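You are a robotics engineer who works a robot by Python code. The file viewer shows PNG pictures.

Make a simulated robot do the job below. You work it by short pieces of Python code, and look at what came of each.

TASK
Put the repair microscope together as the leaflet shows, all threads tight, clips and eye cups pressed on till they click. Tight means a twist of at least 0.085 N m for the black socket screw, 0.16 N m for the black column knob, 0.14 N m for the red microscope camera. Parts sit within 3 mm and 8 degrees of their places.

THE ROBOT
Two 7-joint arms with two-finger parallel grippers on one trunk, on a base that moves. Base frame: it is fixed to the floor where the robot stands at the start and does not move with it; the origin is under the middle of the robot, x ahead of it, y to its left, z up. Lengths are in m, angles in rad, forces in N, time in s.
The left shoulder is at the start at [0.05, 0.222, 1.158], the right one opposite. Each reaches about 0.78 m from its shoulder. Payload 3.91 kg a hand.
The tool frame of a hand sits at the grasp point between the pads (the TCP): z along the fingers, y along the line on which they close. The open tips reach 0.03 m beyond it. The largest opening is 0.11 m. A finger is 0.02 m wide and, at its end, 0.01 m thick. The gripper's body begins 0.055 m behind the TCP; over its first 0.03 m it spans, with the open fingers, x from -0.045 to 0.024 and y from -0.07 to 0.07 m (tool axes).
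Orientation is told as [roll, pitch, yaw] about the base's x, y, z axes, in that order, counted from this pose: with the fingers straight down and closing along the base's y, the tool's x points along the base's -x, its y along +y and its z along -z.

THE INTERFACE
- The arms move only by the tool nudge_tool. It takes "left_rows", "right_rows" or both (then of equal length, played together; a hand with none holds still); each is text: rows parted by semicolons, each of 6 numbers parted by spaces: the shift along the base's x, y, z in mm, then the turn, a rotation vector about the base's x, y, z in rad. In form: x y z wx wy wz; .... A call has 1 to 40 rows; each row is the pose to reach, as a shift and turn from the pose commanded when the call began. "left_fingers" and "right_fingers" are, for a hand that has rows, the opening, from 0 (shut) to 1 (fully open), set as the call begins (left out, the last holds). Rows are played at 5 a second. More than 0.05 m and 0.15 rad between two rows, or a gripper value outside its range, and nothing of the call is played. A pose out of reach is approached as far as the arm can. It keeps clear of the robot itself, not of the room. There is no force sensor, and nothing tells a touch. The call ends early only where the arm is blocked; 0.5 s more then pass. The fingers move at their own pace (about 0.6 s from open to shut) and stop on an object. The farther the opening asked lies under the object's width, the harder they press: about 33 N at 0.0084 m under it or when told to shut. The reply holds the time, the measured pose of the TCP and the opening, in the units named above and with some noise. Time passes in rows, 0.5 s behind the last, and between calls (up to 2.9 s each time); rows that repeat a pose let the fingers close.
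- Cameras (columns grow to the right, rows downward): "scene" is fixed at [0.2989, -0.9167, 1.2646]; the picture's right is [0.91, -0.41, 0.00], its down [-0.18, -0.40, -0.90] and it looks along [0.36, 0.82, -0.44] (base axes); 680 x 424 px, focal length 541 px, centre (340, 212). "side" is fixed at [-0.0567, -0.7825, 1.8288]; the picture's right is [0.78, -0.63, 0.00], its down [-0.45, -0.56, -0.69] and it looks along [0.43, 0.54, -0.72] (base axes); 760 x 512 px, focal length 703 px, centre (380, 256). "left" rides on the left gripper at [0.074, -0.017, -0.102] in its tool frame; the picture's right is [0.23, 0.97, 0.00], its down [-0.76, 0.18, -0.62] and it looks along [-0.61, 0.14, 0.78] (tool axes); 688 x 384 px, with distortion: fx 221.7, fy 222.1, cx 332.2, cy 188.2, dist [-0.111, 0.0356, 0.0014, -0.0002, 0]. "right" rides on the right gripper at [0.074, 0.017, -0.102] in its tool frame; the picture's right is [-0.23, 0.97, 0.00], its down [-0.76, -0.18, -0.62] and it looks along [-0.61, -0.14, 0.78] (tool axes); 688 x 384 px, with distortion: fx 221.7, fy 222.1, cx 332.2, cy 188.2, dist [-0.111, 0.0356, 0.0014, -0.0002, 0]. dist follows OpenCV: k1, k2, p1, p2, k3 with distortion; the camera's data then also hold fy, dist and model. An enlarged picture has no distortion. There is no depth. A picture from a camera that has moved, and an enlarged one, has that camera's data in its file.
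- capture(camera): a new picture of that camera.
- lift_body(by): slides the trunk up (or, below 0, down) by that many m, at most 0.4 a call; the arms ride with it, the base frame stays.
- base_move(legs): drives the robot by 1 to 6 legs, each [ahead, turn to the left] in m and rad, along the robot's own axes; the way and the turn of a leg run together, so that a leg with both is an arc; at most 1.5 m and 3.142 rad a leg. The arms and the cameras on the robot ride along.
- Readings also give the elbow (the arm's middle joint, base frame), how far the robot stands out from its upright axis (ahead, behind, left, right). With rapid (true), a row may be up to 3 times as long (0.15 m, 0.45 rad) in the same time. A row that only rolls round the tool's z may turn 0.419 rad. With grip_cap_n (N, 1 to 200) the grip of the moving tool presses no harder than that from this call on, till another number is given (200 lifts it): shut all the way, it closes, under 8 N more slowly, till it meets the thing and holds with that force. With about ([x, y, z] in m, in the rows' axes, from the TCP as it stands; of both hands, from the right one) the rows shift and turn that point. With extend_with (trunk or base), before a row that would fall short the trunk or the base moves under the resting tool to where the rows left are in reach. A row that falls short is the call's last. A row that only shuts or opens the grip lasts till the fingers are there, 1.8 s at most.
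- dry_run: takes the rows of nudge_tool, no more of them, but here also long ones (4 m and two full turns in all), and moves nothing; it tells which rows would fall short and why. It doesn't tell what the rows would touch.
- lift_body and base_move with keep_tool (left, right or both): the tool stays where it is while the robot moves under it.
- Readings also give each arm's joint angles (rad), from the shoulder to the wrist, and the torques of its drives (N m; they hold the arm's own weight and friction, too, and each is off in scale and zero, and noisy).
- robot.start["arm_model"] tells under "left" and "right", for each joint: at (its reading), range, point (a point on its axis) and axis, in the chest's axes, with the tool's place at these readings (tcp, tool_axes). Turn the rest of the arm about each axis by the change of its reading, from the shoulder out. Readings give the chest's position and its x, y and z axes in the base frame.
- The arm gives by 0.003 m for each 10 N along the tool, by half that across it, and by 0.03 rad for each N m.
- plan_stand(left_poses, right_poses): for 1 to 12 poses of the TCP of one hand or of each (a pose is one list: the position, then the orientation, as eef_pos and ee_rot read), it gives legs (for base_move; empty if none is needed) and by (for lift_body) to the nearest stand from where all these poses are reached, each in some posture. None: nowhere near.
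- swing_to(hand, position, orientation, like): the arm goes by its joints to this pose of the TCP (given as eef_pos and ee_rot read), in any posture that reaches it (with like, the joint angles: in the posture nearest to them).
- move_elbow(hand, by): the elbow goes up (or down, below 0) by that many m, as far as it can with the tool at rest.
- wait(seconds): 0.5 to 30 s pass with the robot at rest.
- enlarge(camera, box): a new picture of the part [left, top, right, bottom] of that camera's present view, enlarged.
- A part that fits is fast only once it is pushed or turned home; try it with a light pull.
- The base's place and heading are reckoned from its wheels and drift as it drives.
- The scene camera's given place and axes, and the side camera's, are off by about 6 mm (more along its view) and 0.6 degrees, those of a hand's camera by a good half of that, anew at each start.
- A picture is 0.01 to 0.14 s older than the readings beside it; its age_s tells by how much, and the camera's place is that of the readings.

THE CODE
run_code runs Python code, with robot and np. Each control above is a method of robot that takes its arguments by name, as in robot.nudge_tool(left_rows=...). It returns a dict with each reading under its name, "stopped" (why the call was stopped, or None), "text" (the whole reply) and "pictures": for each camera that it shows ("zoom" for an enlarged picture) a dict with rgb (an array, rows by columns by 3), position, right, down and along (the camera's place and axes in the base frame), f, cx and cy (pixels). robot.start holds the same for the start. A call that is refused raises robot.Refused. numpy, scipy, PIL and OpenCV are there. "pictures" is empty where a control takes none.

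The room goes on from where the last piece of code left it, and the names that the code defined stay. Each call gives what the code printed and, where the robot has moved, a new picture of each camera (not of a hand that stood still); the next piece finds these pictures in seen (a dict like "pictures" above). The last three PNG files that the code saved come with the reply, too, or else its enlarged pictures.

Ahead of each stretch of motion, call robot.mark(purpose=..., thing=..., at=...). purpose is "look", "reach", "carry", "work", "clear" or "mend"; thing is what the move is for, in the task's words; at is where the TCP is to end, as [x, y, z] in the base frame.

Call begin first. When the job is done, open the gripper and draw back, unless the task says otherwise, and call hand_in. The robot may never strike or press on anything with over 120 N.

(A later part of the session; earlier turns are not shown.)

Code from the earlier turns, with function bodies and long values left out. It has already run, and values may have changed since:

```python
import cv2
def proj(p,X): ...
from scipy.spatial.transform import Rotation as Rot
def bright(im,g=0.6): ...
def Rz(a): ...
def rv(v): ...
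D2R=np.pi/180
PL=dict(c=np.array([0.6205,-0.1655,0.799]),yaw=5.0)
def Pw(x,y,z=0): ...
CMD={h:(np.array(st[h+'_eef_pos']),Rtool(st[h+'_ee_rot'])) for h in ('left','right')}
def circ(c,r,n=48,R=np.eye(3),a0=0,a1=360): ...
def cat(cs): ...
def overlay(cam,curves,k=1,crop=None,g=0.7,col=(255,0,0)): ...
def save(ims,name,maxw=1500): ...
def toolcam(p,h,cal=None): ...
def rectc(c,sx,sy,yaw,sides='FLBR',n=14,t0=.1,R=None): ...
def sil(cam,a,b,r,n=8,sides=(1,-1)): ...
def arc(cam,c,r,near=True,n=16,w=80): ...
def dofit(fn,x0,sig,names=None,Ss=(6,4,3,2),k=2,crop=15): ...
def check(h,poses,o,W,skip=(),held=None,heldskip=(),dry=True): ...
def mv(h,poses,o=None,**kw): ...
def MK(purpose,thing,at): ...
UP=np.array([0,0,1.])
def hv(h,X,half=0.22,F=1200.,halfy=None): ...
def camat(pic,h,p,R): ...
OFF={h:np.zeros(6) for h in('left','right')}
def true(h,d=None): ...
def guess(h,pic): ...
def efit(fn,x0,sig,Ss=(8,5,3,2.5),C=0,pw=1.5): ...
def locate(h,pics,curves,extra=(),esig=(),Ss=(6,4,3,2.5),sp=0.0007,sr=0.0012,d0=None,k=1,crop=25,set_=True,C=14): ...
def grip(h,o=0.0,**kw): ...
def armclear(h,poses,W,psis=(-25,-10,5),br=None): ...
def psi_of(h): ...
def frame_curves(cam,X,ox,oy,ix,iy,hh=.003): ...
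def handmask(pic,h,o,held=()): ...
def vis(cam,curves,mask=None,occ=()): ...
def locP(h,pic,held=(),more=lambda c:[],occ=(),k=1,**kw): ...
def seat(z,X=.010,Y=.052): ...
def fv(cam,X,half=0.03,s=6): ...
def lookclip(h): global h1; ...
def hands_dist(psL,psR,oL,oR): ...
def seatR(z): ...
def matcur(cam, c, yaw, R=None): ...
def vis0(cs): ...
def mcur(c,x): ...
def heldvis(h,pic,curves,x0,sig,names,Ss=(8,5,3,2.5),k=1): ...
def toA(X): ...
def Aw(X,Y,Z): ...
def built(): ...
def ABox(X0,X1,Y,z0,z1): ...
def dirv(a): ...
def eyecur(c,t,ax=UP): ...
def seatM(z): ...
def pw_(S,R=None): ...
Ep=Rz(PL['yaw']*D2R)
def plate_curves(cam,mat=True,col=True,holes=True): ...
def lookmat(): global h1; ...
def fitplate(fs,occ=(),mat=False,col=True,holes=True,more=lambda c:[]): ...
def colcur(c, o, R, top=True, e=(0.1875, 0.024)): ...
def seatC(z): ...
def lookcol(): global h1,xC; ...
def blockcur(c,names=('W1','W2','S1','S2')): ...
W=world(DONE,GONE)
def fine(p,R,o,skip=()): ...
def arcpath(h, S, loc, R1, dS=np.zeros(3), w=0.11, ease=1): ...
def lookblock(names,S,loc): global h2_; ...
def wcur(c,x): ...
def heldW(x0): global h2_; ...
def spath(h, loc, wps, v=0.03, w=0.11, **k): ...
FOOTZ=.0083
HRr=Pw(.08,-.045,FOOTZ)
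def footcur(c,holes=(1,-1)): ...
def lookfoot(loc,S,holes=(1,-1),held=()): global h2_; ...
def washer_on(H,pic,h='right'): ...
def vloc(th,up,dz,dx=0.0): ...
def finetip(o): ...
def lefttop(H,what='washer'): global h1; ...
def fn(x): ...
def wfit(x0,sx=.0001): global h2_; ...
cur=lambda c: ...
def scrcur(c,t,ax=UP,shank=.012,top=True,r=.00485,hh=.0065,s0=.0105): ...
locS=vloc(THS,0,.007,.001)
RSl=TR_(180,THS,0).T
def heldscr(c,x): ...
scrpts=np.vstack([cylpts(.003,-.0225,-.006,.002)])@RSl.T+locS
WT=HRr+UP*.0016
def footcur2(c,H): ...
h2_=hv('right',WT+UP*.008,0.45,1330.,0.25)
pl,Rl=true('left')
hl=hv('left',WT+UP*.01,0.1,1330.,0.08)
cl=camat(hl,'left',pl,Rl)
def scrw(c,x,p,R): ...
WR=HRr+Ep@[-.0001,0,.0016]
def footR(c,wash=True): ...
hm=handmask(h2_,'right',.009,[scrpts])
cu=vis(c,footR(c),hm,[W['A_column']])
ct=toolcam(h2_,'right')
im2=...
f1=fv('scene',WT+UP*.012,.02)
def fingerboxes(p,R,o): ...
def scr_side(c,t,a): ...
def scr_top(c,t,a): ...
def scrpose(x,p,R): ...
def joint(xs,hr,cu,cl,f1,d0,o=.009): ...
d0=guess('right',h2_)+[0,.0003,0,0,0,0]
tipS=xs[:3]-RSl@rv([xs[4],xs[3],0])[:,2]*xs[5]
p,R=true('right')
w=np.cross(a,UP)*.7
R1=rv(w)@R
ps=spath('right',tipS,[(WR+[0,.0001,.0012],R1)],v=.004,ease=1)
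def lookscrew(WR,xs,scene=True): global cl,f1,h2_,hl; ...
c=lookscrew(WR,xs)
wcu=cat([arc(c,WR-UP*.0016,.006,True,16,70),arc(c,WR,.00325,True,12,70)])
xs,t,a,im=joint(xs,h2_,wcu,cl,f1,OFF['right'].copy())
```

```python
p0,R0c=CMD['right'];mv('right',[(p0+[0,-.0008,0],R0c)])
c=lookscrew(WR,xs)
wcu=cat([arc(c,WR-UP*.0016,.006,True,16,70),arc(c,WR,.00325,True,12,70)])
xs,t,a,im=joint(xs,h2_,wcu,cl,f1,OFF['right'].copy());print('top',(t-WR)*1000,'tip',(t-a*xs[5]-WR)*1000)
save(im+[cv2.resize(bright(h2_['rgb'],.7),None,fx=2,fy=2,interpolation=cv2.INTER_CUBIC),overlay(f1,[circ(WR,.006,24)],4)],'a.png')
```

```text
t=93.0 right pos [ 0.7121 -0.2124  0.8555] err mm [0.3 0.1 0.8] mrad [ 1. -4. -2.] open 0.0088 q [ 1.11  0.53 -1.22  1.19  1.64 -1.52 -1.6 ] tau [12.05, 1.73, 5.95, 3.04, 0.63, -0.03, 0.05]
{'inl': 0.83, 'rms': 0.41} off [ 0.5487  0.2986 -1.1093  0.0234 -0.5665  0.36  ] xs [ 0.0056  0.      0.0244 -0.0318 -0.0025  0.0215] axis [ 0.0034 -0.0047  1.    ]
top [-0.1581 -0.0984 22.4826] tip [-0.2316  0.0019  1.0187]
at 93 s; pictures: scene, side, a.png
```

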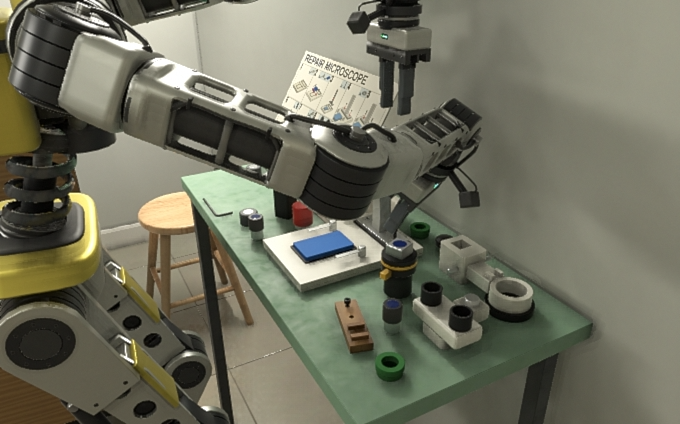

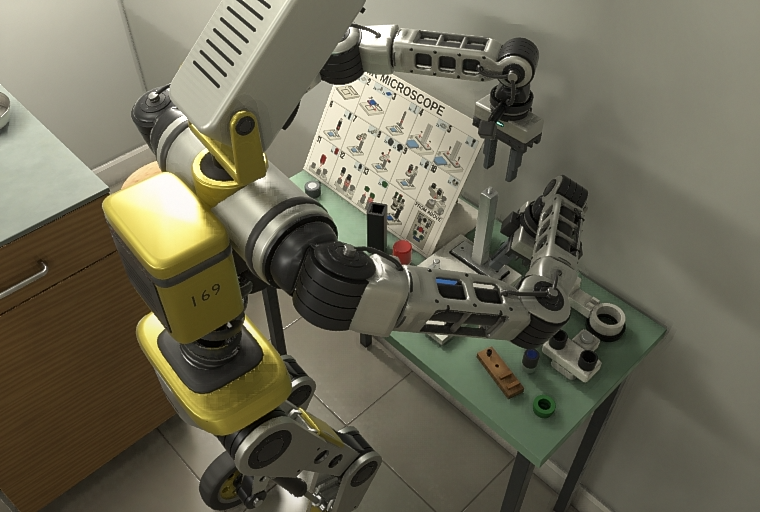

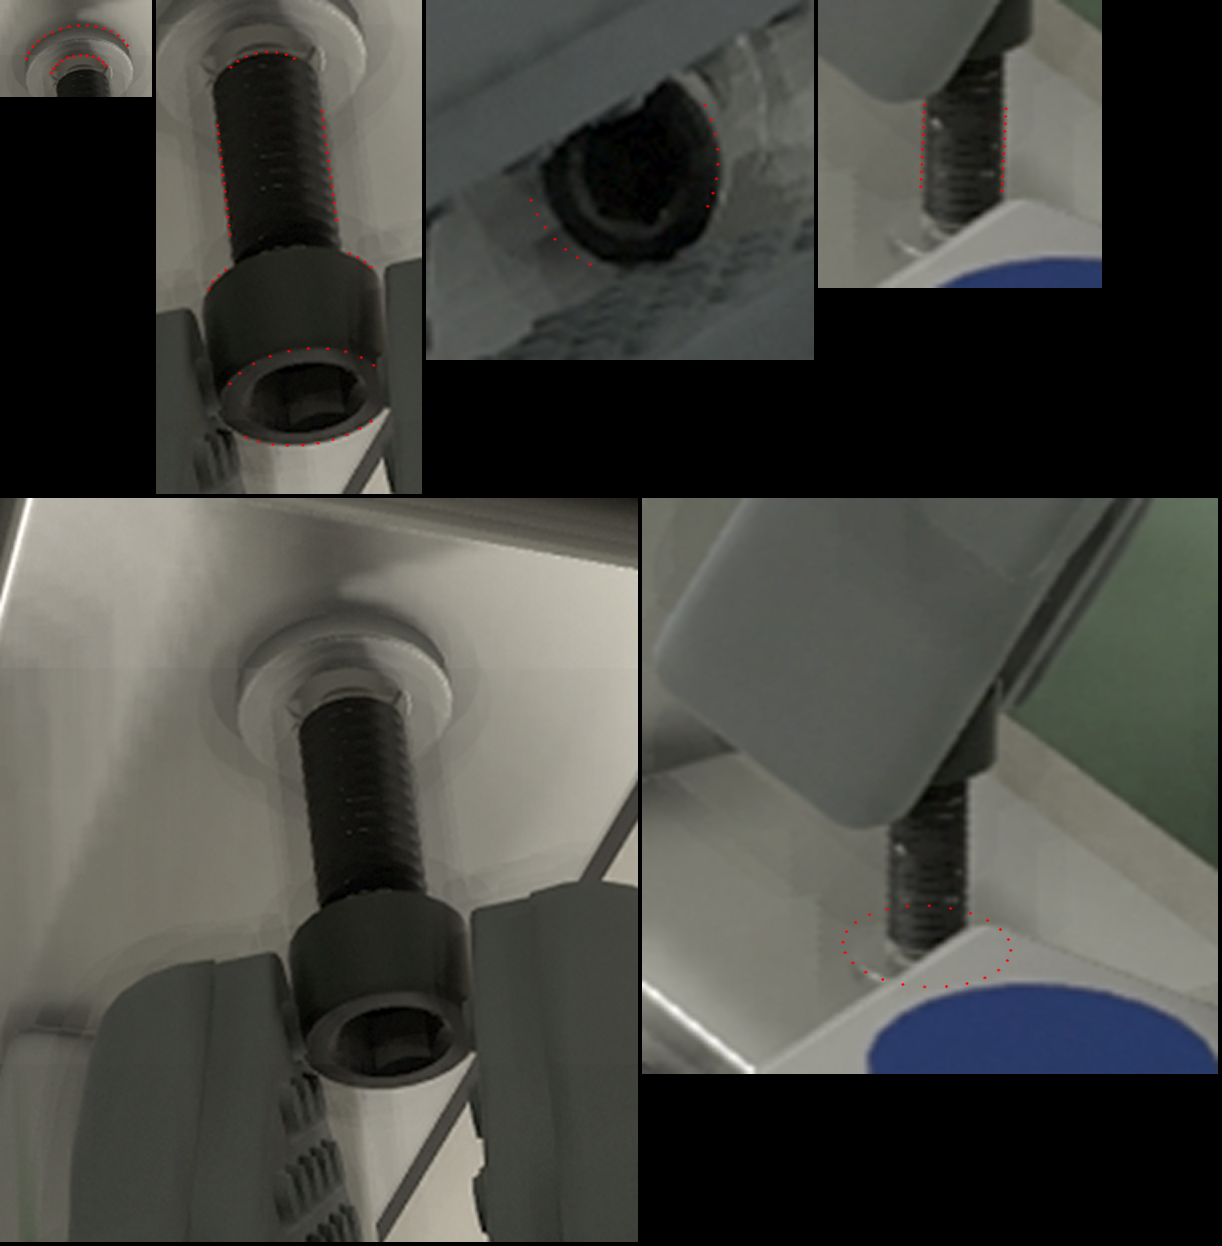

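```python
p0,R0c=CMD['right'];mv('right',[(p0-UP*.0017,R0c),(p0-UP*.0035,R0c)])
def heldscr(c,x,Lv=None,tip=False):
    Lv=LV if Lv is None else Lv
    Rr=RSl@rv([x[4],x[3],0]);a=Rr[:,2];t=np.array(x[:3]);d=(c['position']-t)@Rr;az=np.arctan2(d[1],d[0])/D2R
    o=[circ(t-a*.0004,.00475,10,Rr,az+135,az+225),circ(t-a*.0061,.00485,4,Rr,az-62,az-42),circ(t-a*.0061,.00485,4,Rr,az+42,az+62),circ(t,.0043,10,Rr,az-60,az+60)]
    if Lv>.012: o+=[sil(c,t-a*.0105,t-a*Lv,.0029,14)]
    if tip: o+=[circ(t-a*x[5],.0023,8,Rr,az-50,az+50)]
    return o
LV=.018
c=lookscrew(WR,xs)
wcu=cat([arc(c,WR-UP*.0016,.006,True,16,70)])
xs,t,a,im=joint(xs,h2_,wcu,cl,None,OFF['right'].copy());print('top',(t-WR)*1000,'tip',(t-a*xs[5]-WR)*1000)
save(im+[cv2.resize(bright(h2_['rgb'],.7),None,fx=2,fy=2,interpolation=cv2.INTER_CUBIC),overlay(f1,[circ(WR,.006,24)],4)],'a.png')
```

```text
t=93.9 right pos [ 0.7124 -0.2117  0.8505] err mm [ 0.6  0.8 -0.7] mrad [ 3. -1.  1.] open 0.0088 q [ 1.11  0.53 -1.22  1.18  1.63 -1.52 -1.61] tau [12.21, 1.01, 5.57, 2.56, 0.5, 0.04, 0.03]
{'inl': 0.87, 'rms': 0.41} off [ 0.5168  0.2902 -2.2243 -0.001  -0.5944  0.3599] xs [ 0.0056  0.      0.0245 -0.0306 -0.0025  0.0215] axis [ 0.0027 -0.0037  1.    ]
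top [-0.2667 -0.0675 17.7516] tip [-0.3253  0.0116 -3.7125]
at 94 s; pictures: scene, right, side, a.png
```

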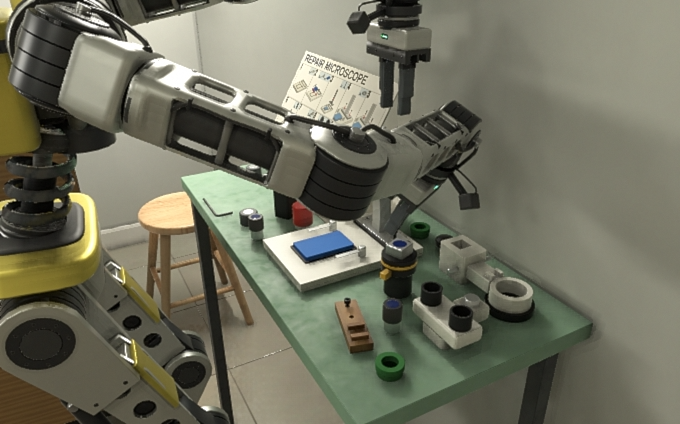

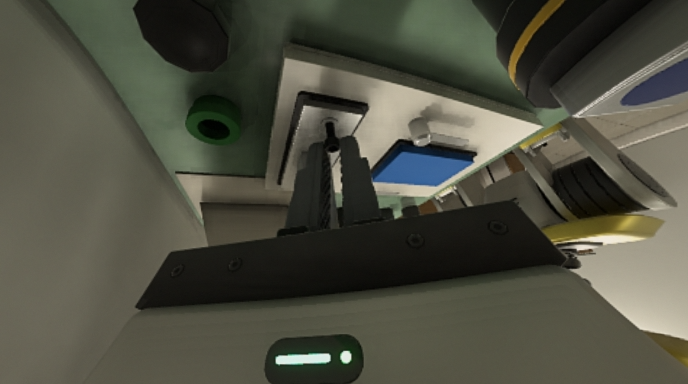

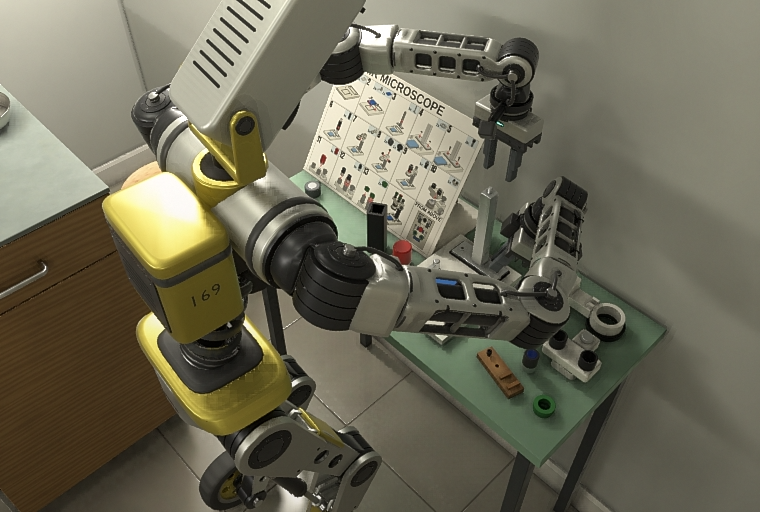

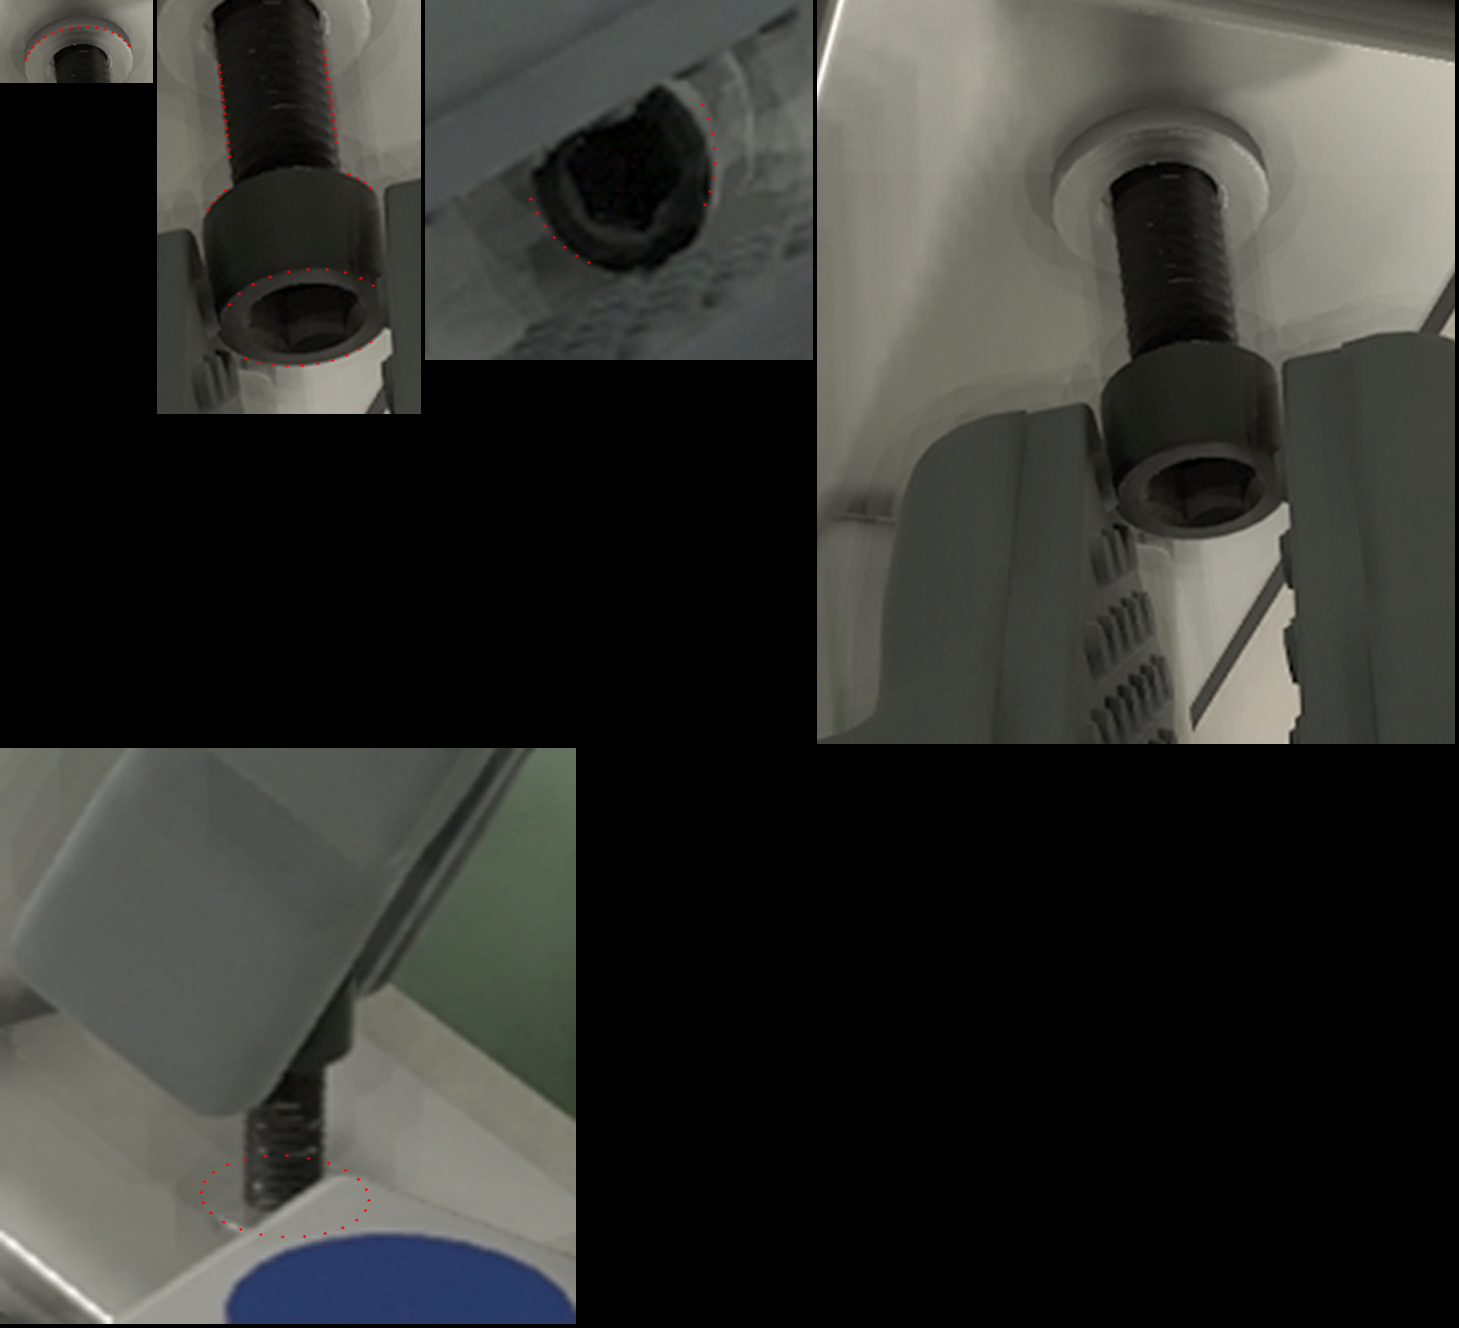

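```python
p0,R0c=CMD['right'];mv('right',[(p0-UP*z+[.0001,0,0],R0c) for z in (.003,.006,.008)])
LV=.0
c=lookscrew(WR,xs)
wcu=cat([arc(c,WR-UP*.0016,.006,True,16,70)])
def scrlook(WR,xs,free=False,show_=True):
    # hand pose from the washer with the screw's axis known to lie in the hole: gives the height of the head
    global h2_
    h2_=hv('right',WR+UP*.006,0.11,1330.,0.11);ct=toolcam(h2_,'right')
    x,i=efit(lambda x:[(ct,cat(heldscr(ct,x)))],xs,[.0006,.0003,.0006,.02,.01,.0001],(8,5,3,2))
    p,R=true('right',guess('right',h2_));c=camat(h2_,'right',p,R);t,a=scrpose(x,p,R)
    # washer as seen, at the depth of the screw's axis
    def fn(y): return [(c,cat([arc(c,np.array([t[0],t[1],t[2]-y[0]])+R[:,1]*y[1]-UP*.0016,.006,True,20,75)]))]
    y,j=efit(fn,[t[2]-WR[2],0],[.002,.001],(10,6,3,2),C=12)
    print('head top over washer mm',round(y[0]*1000,2),'side',round(y[1]*1000,2),'in hand',np.round((RSl.T@(x[:3]-locS))*1000,2),'pitch',round(x[3],3),i,j,'z read',round((t[2]-WR[2])*1000,1))
    return x,y[0],overlay(c,scrw(c,x,p,R)+[fn(y)[0][1]],2)
xs,hz,im=scrlook(WR,xs);save([im,overlay(f1,[circ(WR,.006,24)],4)],'a.png')
```

```text
t=94.8 right pos [ 0.7124 -0.213   0.8432] err mm [ 0.5 -0.5 -0. ] mrad [ 1. -4. -1.] open 0.0088 q [ 1.1   0.53 -1.23  1.17  1.62 -1.51 -1.62] tau [11.67, 0.43, 5.25, 3.04, 0.92, -0.44, 0.01]
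head top over washer mm 10.84 side -0.2 in hand [ 0.22  0.06 -0.22] pitch -0.046 {'inl': 0.89, 'rms': 0.36} {'inl': 1.0, 'rms': 0.27} z read 11.6
at 95 s; pictures: scene, right, side, a.png
```

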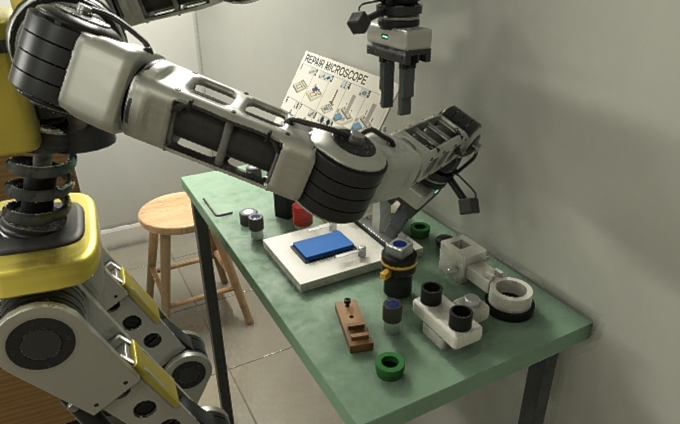

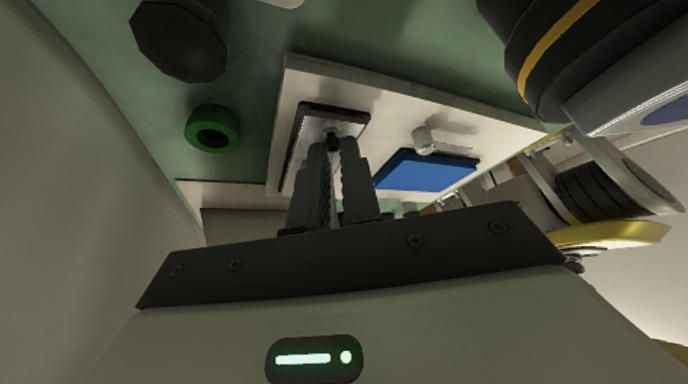

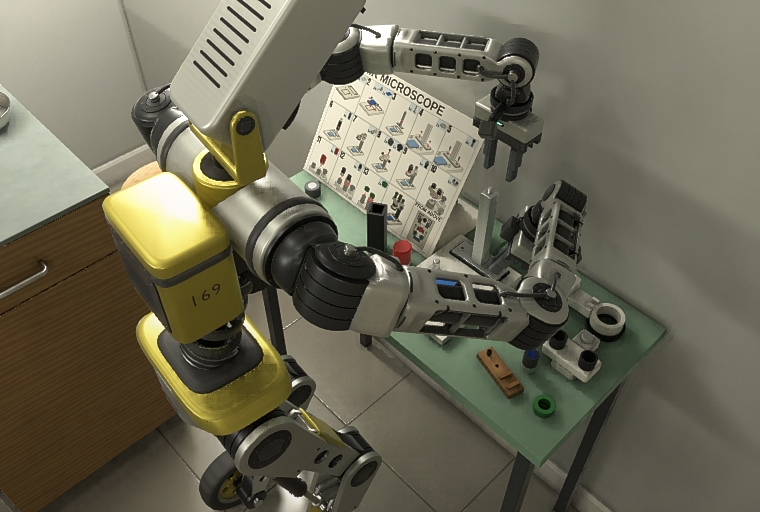

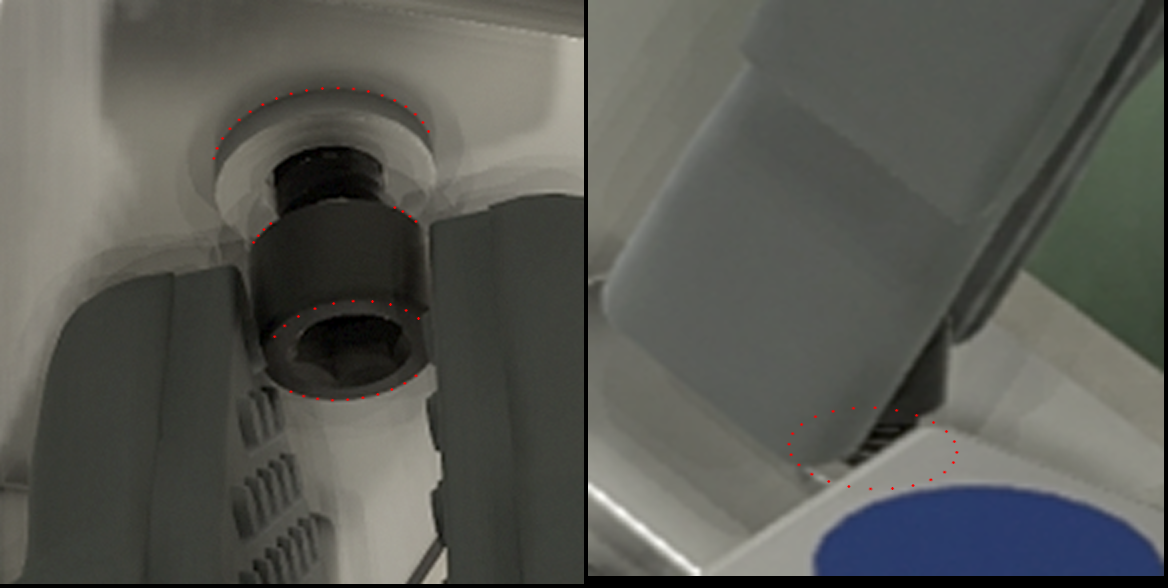

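```python
def turnpath(h,loc,ang,dS=np.zeros(3),w=.13,ease=1,start=None):
    p0,R0c=start or CMD[h];S=p0+R0c@loc;n=max(1,int(np.ceil(abs(ang*D2R)/w+ease)));k=np.arange(n)+.5
    sp=np.minimum(1,np.minimum(k,n-k)/max(ease,1e-6));s=np.cumsum(sp)/sp.sum()
    return [(S+np.asarray(dS)*u-Rz(ang*D2R*u)@R0c@loc,Rz(ang*D2R*u)@R0c) for u in s]
locH=xs[:3].copy()
ps=turnpath('right',locH,-105,[.0005,0,-.0005]);check('right',ps,.009,W)
MK('work','black socket screw',ps[-1][0]);mv('right',ps)
xs,hz,im=scrlook(WR,xs);save([im],'a.png')
```

```text
right 16 rows; hand clearance (np.float64(7.4), 'body', 'A_column') at row 16.0; every row is in reach
t=98.4 right pos [ 0.7031 -0.21    0.8432] err mm [-0.4 -0.1  0.5] mrad [ 3. -1.  4.] open 0.0084 q [ 0.87  0.72 -1.17  1.85  0.76 -1.25  0.71] tau [10.44, 1.57, 6.28, 3.29, -0.14, 0.42, 0.14]
head top over washer mm 9.15 side -0.09 in hand [ 0.12  0.04 -0.37] pitch -0.05 {'inl': 0.79, 'rms': 0.29} {'inl': 0.65, 'rms': 0.36} z read 11.5
at 98 s; pictures: scene, right, side, a.png
```

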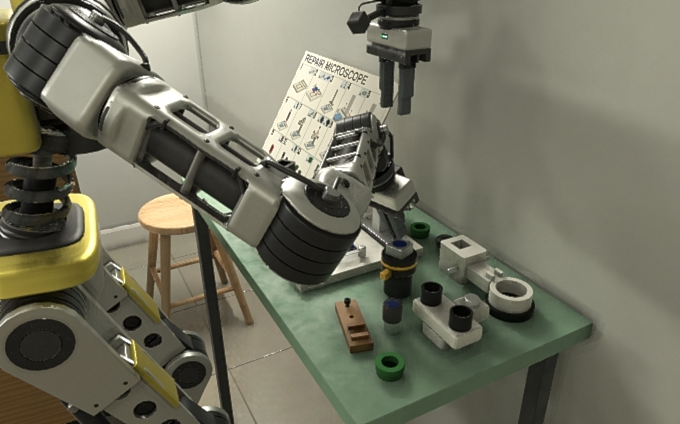

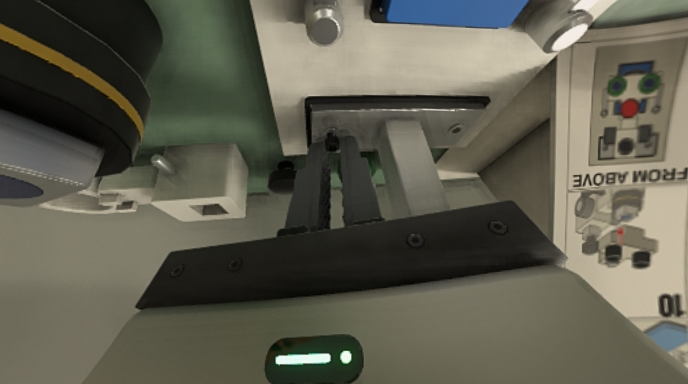

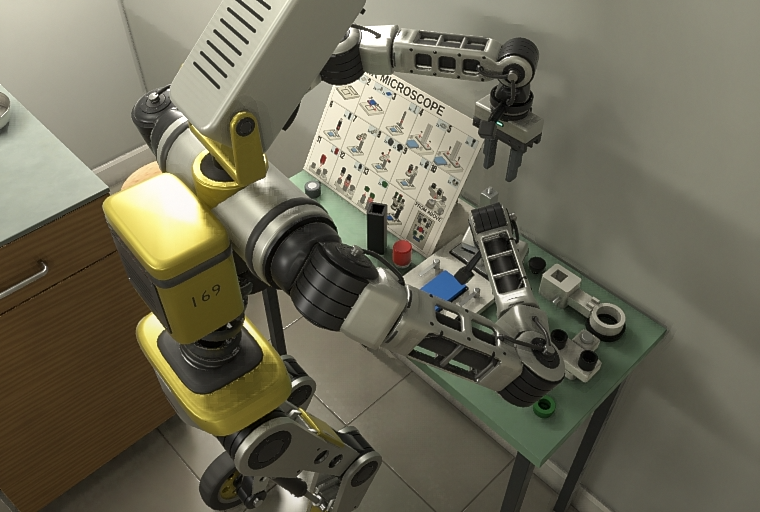

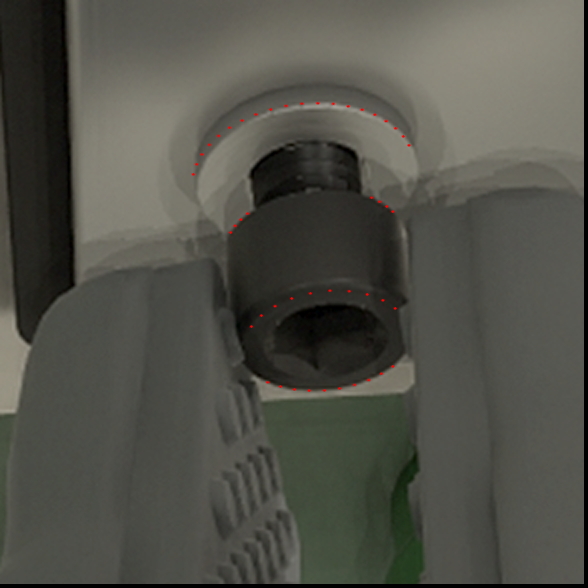

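```python
p0,R0c=CMD['right']
grip('right',.0135)
ps=turnpath('right',locH,50,[-.0002,0,.0003],w=.14);mv('right',ps)
def headcur(c,WR,h,wash=True):
    t=WR+UP*h;d=c['position']-t;az=np.arctan2(d[1],d[0])/D2R
    o=[circ(t-UP*.0004,.00475,12,a0=az+130,a1=az+230),circ(t-UP*.0061,.00485,5,a0=az-72,a1=az-42),circ(t-UP*.0061,.00485,5,a0=az+42,a1=az+72),circ(t,.0043,10,a0=az-60,a1=az+60)]
    if wash: o+=[arc(c,WR-UP*.0016,.006,True,14,70),arc(c,WR-UP*.0001,.0059,True,12,60)]
    return o
def seescrew(WR,h0,d0=None,k=2):
    global h2_
    h2_=hv('right',WR+UP*.005,0.11,1330.,0.11)
    e,im=locate('right',h2_,lambda c,e:headcur(c,WR,e[0]),[h0],[.0006],Ss=(5,3,2,2),d0=d0,crop=45,k=k,C=16)
    p,R=true('right');f=-R[:,2]*[1,1,0];f=-f/np.linalg.norm(f);v=WR+UP*e[0]-(p+R@[.01,0,.03])
    print('head top %.2f; screw from corner: fwd %.2f left %.2f; corner over washer %.2f'%(e[0]*1000,v@f*1000,v@np.cross(UP,f)*1000,(e[0]-v[2])*1000))
    return e[0],im
hz,im=seescrew(WR,.0103,k=3);save(im,'a.png')
```

```text
t=99.0 right pos [ 0.7032 -0.2098  0.8434] err mm [-0.3  0.1  0.7] mrad [ 3. -1.  4.] open 0.0137 q [ 0.87  0.72 -1.17  1.85  0.76 -1.25  0.71] tau [9.49, 2.21, 5.96, 3.5, -0.08, 0.29, 0.06]
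t=101.0 right pos [ 0.7063 -0.2131  0.8436] err mm [-0.6  0.3  0.6] mrad [-2. -1.  2.] open 0.0137 q [ 0.96  0.76 -1.19  1.62  1.35 -1.12 -0.48] tau [10.62, 1.99, 6.48, 2.95, 0.35, 0.28, 0.1]
right offset mm [-0.09 -0.04  0.03] mrad [-1.7 -0.8  2.8] (readings [-0.5  0.1  0.5 -1.6 -0.8  2.8] ) {'inl': 0.69, 'rms': 0.37} [0.0107]
head top 10.69; screw from corner: fwd 2.03 left -0.21; corner over washer 4.97
at 101 s; pictures: scene, right, side, a.png
```

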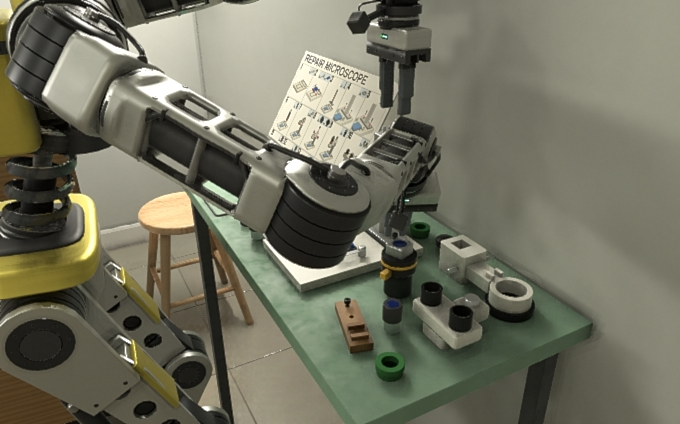

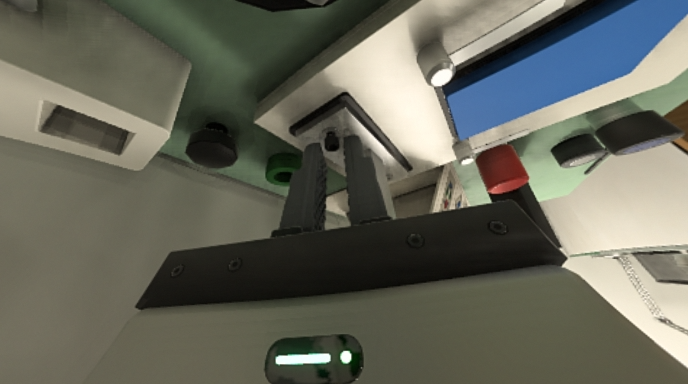

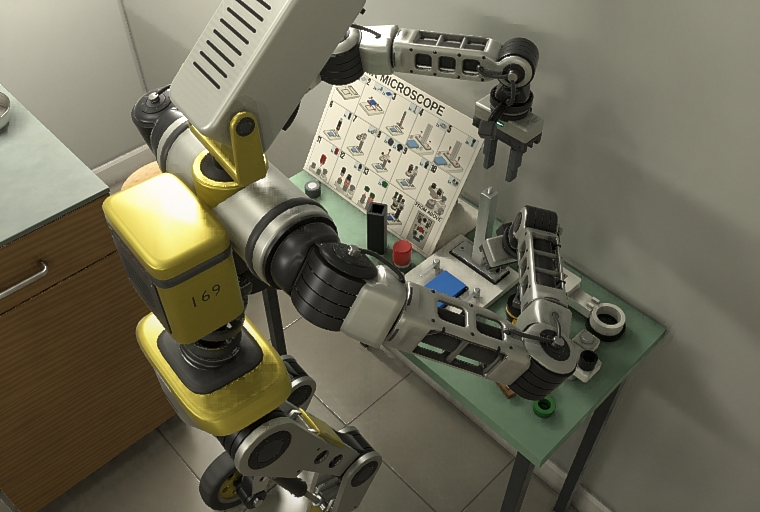

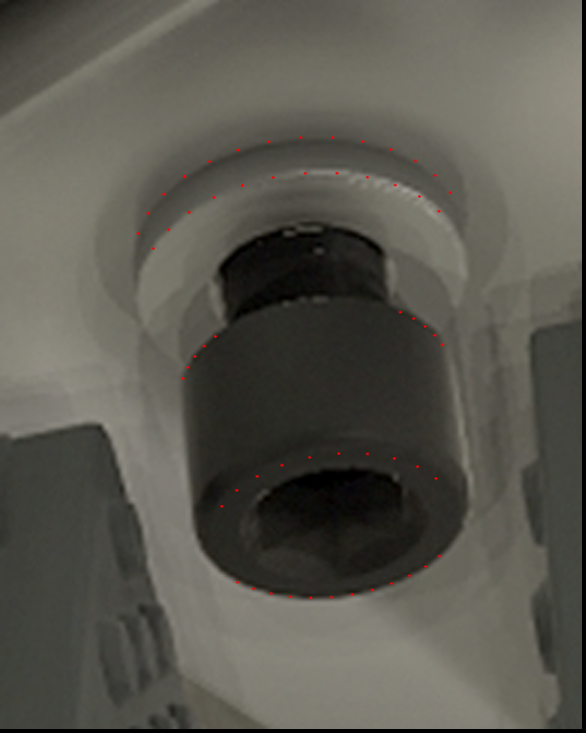

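```python
def rollbase(WR):
    p,R=true('right');f=R[:,2]*[1,1,0];f/=np.linalg.norm(f);l=np.cross(UP,f);p0,R0c=CMD['right'];cor=p+R@[.01,0,.03]
    return lambda dx,s,z:(p0+(WR-f*dx+l*s+UP*z-cor),R0c)
def hexang(WR,h):
    # rectified view of the head's top
    p,R=true('right');c=camat(h2_,'right',p,R);g=np.linspace(-.006,.006,240);X,Y=np.meshgrid(g,-g)
    uv=proj(c,(WR+UP*h+X[...,None]*Ep[:,0]+Y[...,None]*Ep[:,1]).reshape(-1,3)).reshape(240,240,2).astype(np.float32)
    im=cv2.remap(c['rgb'],uv[...,0],uv[...,1],cv2.INTER_CUBIC).astype(float);return (255*np.clip(im/70,0,1)**.7).astype(np.uint8)
hx0=hexang(WR,hz);imA=im
Q=rollbase(WR);s=.0031;z=.002
ps=[Q(0,.0008,z+.001),Q(-.001,s,z),Q(.005,s,z),Q(.012,s,z),Q(.0125,0,z),Q(.012,-s,z),Q(.005,-s,z),Q(-.001,-s,z),Q(-.001,0,z)]
check('right',ps,.0137,W,dry=False)
MK('work','black socket screw',ps[-1][0]);mv('right',ps)
hz,im=seescrew(WR,hz-.0008,k=3);save(imA+im+[hx0,hexang(WR,hz)],'a.png',1800)
```

```text
right 9 rows; hand clearance (np.float64(8.0), 'tip', 'A_column') at row 2.0; 
t=103.1 right pos [ 0.7087 -0.2096  0.8394] err mm [ 0.6  1.  -0.7] mrad [-2.  2.  3.] open 0.0137 q [ 0.97  0.75 -1.21  1.61  1.35 -1.1  -0.48] tau [10.01, 2.83, 6.26, 3.38, 0.21, 0.45, 0.14]
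right offset mm [ 0.75  0.97 -1.06] mrad [-2.3  0.7  3.5] (readings [ 0.6  0.8 -0.7 -2.2  0.7  3.5] ) {'inl': 0.74, 'rms': 0.46} [0.0105]
head top 10.51; screw from corner: fwd -2.20 left 0.41; corner over washer 0.91
at 103 s; pictures: scene, right, side, a.png
```

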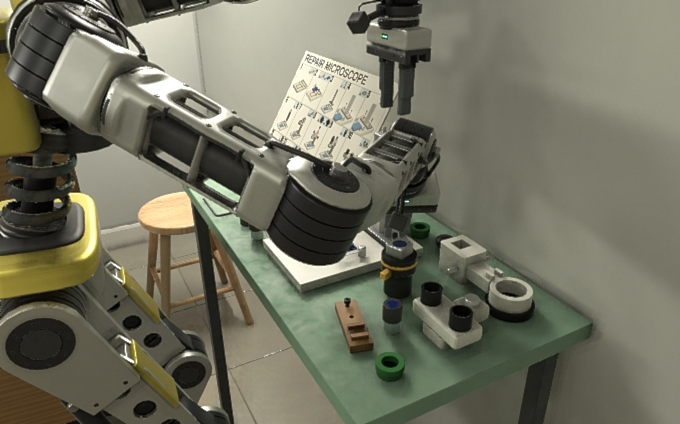

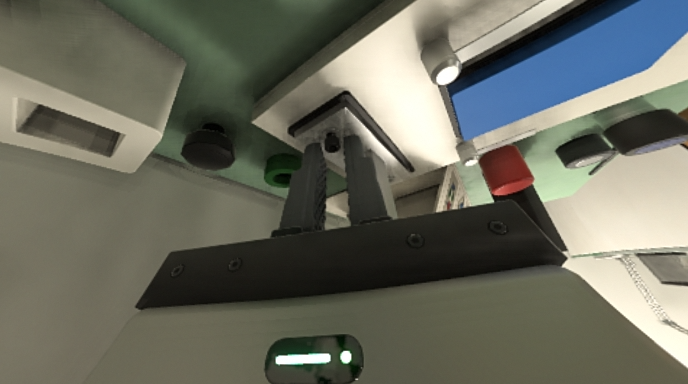

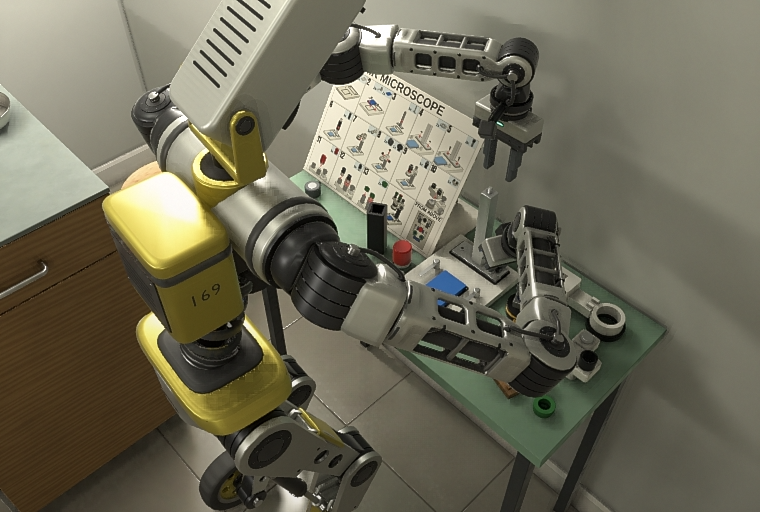

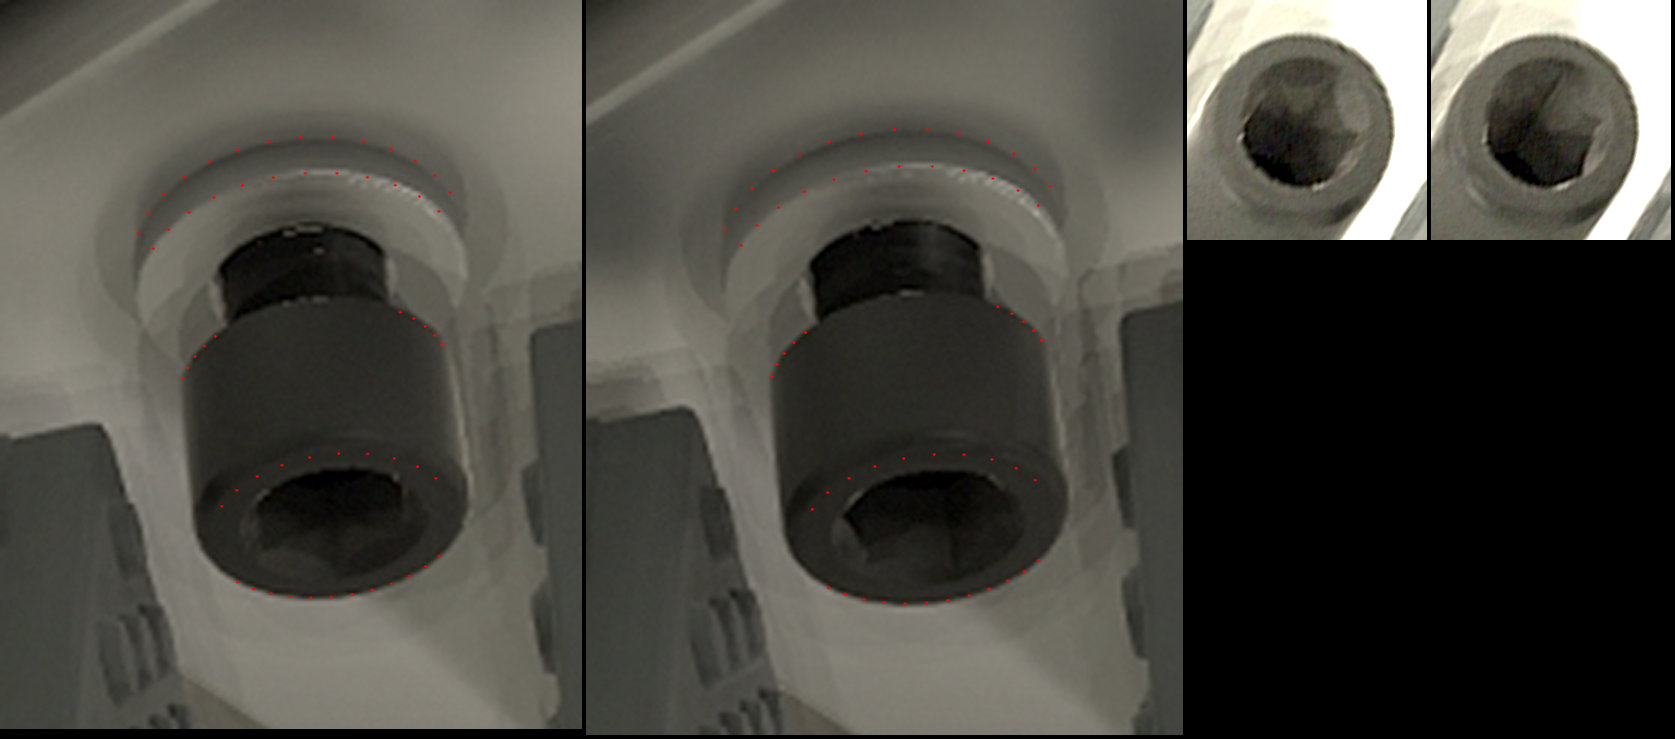

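```python
def torq(h='right',n=12):
    T=[];
    for i in range(n):
        r=robot.capture(camera=h)
        if h+'_joint torques' in r: T.append(r[h+'_joint torques'])
    return np.mean(T,0) if T else None
print(torq())
Q=rollbase(WR);s=.0036;z=.0015
hx=[hexang(WR,hz)];ims=[]
for dx in (-.002,.001,.004):
    mv('right',[Q(dx,s,z)])
    h_,im=seescrew(WR,hz,k=2);hx.append(hexang(WR,h_));ims+=im
save(ims+hx,'a.png',1200)
```

```text
None
t=103.6 right pos [ 0.7059 -0.2094  0.84  ] err mm [ 1.7  0.  -0.7] mrad [-1. -1.  1.] open 0.0145 q [ 0.96  0.76 -1.21  1.63  1.34 -1.1  -0.47] tau [9.35, 1.9, 5.96, 4.28, 0.85, 0.14, 0.15]
right offset mm [ 1.39 -0.73 -1.07] mrad [-0.4 -2.6  0.2] (readings [ 1.4 -0.3 -0.3 -0.3 -2.6  0.2] ) {'inl': 0.72, 'rms': 0.49} [0.0106]
head top 10.57; screw from corner: fwd -0.69 left -2.34; corner over washer 1.50
t=104.2 right pos [ 0.7044 -0.212   0.8406] err mm [ 1.2  0.3 -0.1] mrad [ 1. -5.  0.] open 0.0146 q [ 0.96  0.76 -1.21  1.63  1.34 -1.09 -0.47] tau [8.44, 2.45, 5.53, 4.19, 0.88, -0.25, 0.17]
right offset mm [ 1.68  0.64 -0.67] mrad [-0.1 -5.8  0.3] (readings [ 1.3  0.5 -0.6 -0.1 -5.7  0.3] ) {'inl': 0.67, 'rms': 0.37} [0.0105]
head top 10.53; screw from corner: fwd 0.90 left -2.41; corner over washer 1.90
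t=104.8 right pos [ 0.7031 -0.2143  0.8408] err mm [0.9 0.8 0.1] mrad [ 1. -5.  0.] open 0.0146 q [ 0.96  0.77 -1.21  1.64  1.35 -1.09 -0.47] tau [8.47, 2.52, 5.49, 4.18, 0.85, -0.25, 0.16]
right offset mm [ 1.82  0.89 -0.14] mrad [-0.6 -6.2  0.7] (readings [ 1.2  1.3  0.1 -0.5 -6.2  0.7] ) {'inl': 0.72, 'rms': 0.33} [0.0105]
head top 10.50; screw from corner: fwd 3.63 left -2.31; corner over washer 2.44
at 105 s; pictures: scene, right, side, a.png
```

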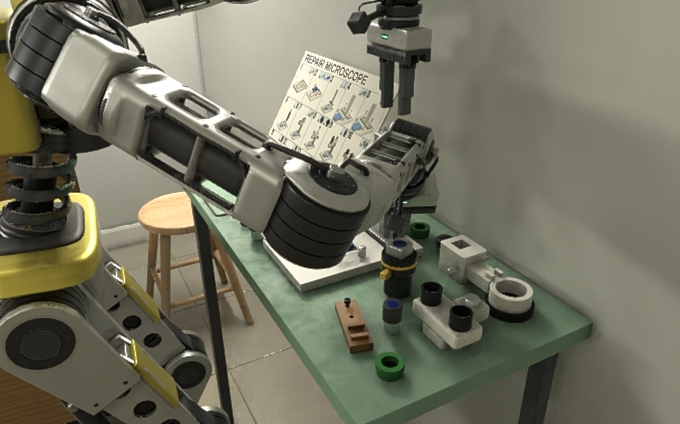

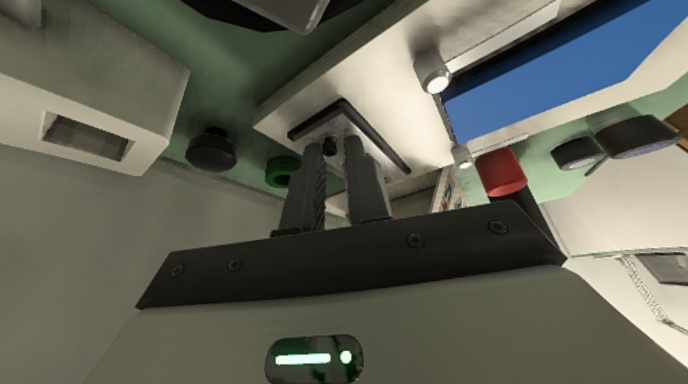

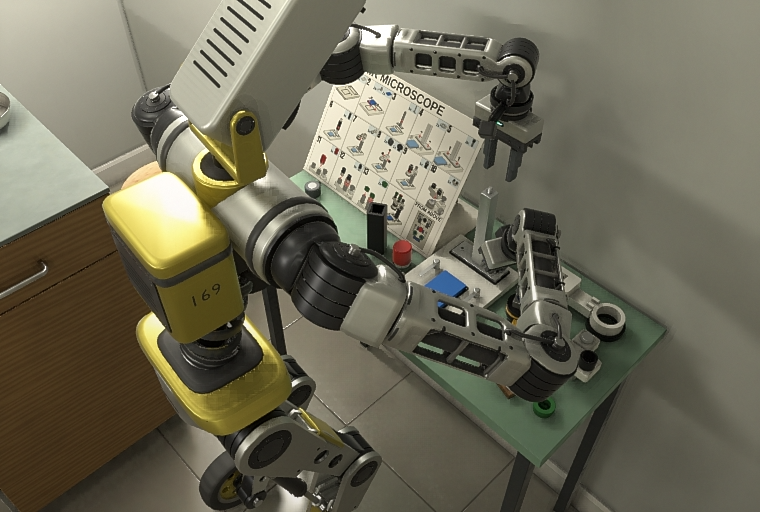

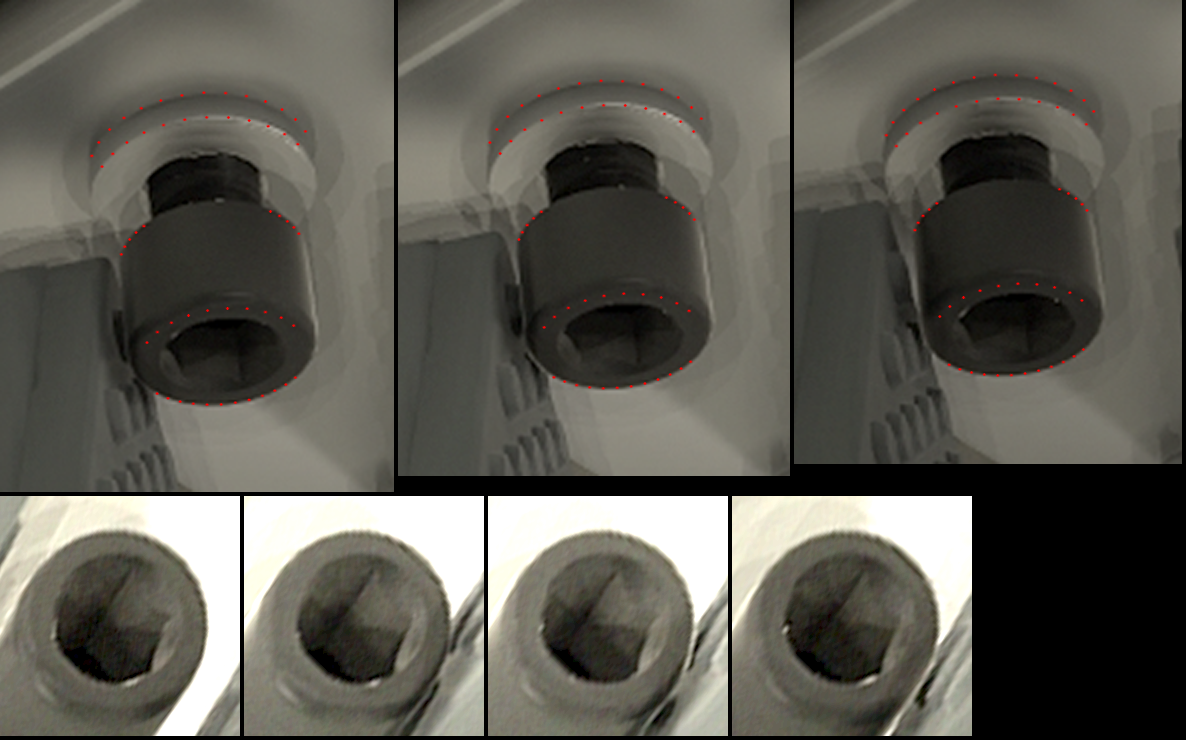

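```python
s=.0058
hx=[hexang(WR,h_)];ims=[]
for seq in ([Q(.004,s,z),Q(.007,s,z)],[Q(.0095,s,z)]):
    mv('right',seq)
    h_,im=seescrew(WR,hz,k=2);hx.append(hexang(WR,h_));ims+=im
save(ims+hx,'a.png',1200)
hl=hv('left',Pw(.05,0,.008),0.3,1330.,0.22);cl=camat(hl,'left',pl,Rl)
x,im=fitplate([cl],[W['A_column'],W['A_foot']],True,False,False,lambda c:[circ(Pw(.01,.052,.0181),.005,16),rectc(Pw(.0801,0,.003),.0479,.122,PL['yaw'],'L',16)]);save(im,'b.png')
```

```text
t=105.4 right pos [ 0.7023 -0.2167  0.8405] err mm [ 3.1  0.5 -0.2] mrad [ 1. -7. -1.] open 0.0144 q [ 0.96  0.78 -1.2   1.65  1.34 -1.09 -0.47] tau [7.66, 2.28, 4.9, 4.38, 1.17, -0.57, 0.08]
right offset mm [ 3.46  0.22 -0.09] mrad [ 0.8 -9.5 -1. ] (readings [ 3.   0.7  0.4  0.9 -9.5 -1. ] ) {'inl': 0.69, 'rms': 0.37} [0.0105]
head top 10.46; screw from corner: fwd 6.65 left -2.56; corner over washer 2.50
t=106.0 right pos [ 0.7024 -0.2198  0.8415] err mm [ 4.1 -0.3  0.8] mrad [  3. -12.  -3.] open 0.015 q [ 0.95  0.79 -1.2   1.66  1.34 -1.09 -0.47] tau [7.39, 2.3, 4.66, 4.97, 1.32, -0.68, 0.12]
right offset mm [ 3.29  0.1  -0.11] mrad [  1.7 -11.9  -2.4] (readings [  3.6   0.3   0.6   1.8 -11.9  -2.5] ) {'inl': 0.74, 'rms': 0.47} [0.0105]
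head top 10.50; screw from corner: fwd 9.30 left -2.51; corner over washer 2.48
plate shift mm [-0.46  0.05  1.16] {'inl': 0.84, 'rms': 0.48}
at 106 s; pictures: scene, right, side, a.png, b.png
```

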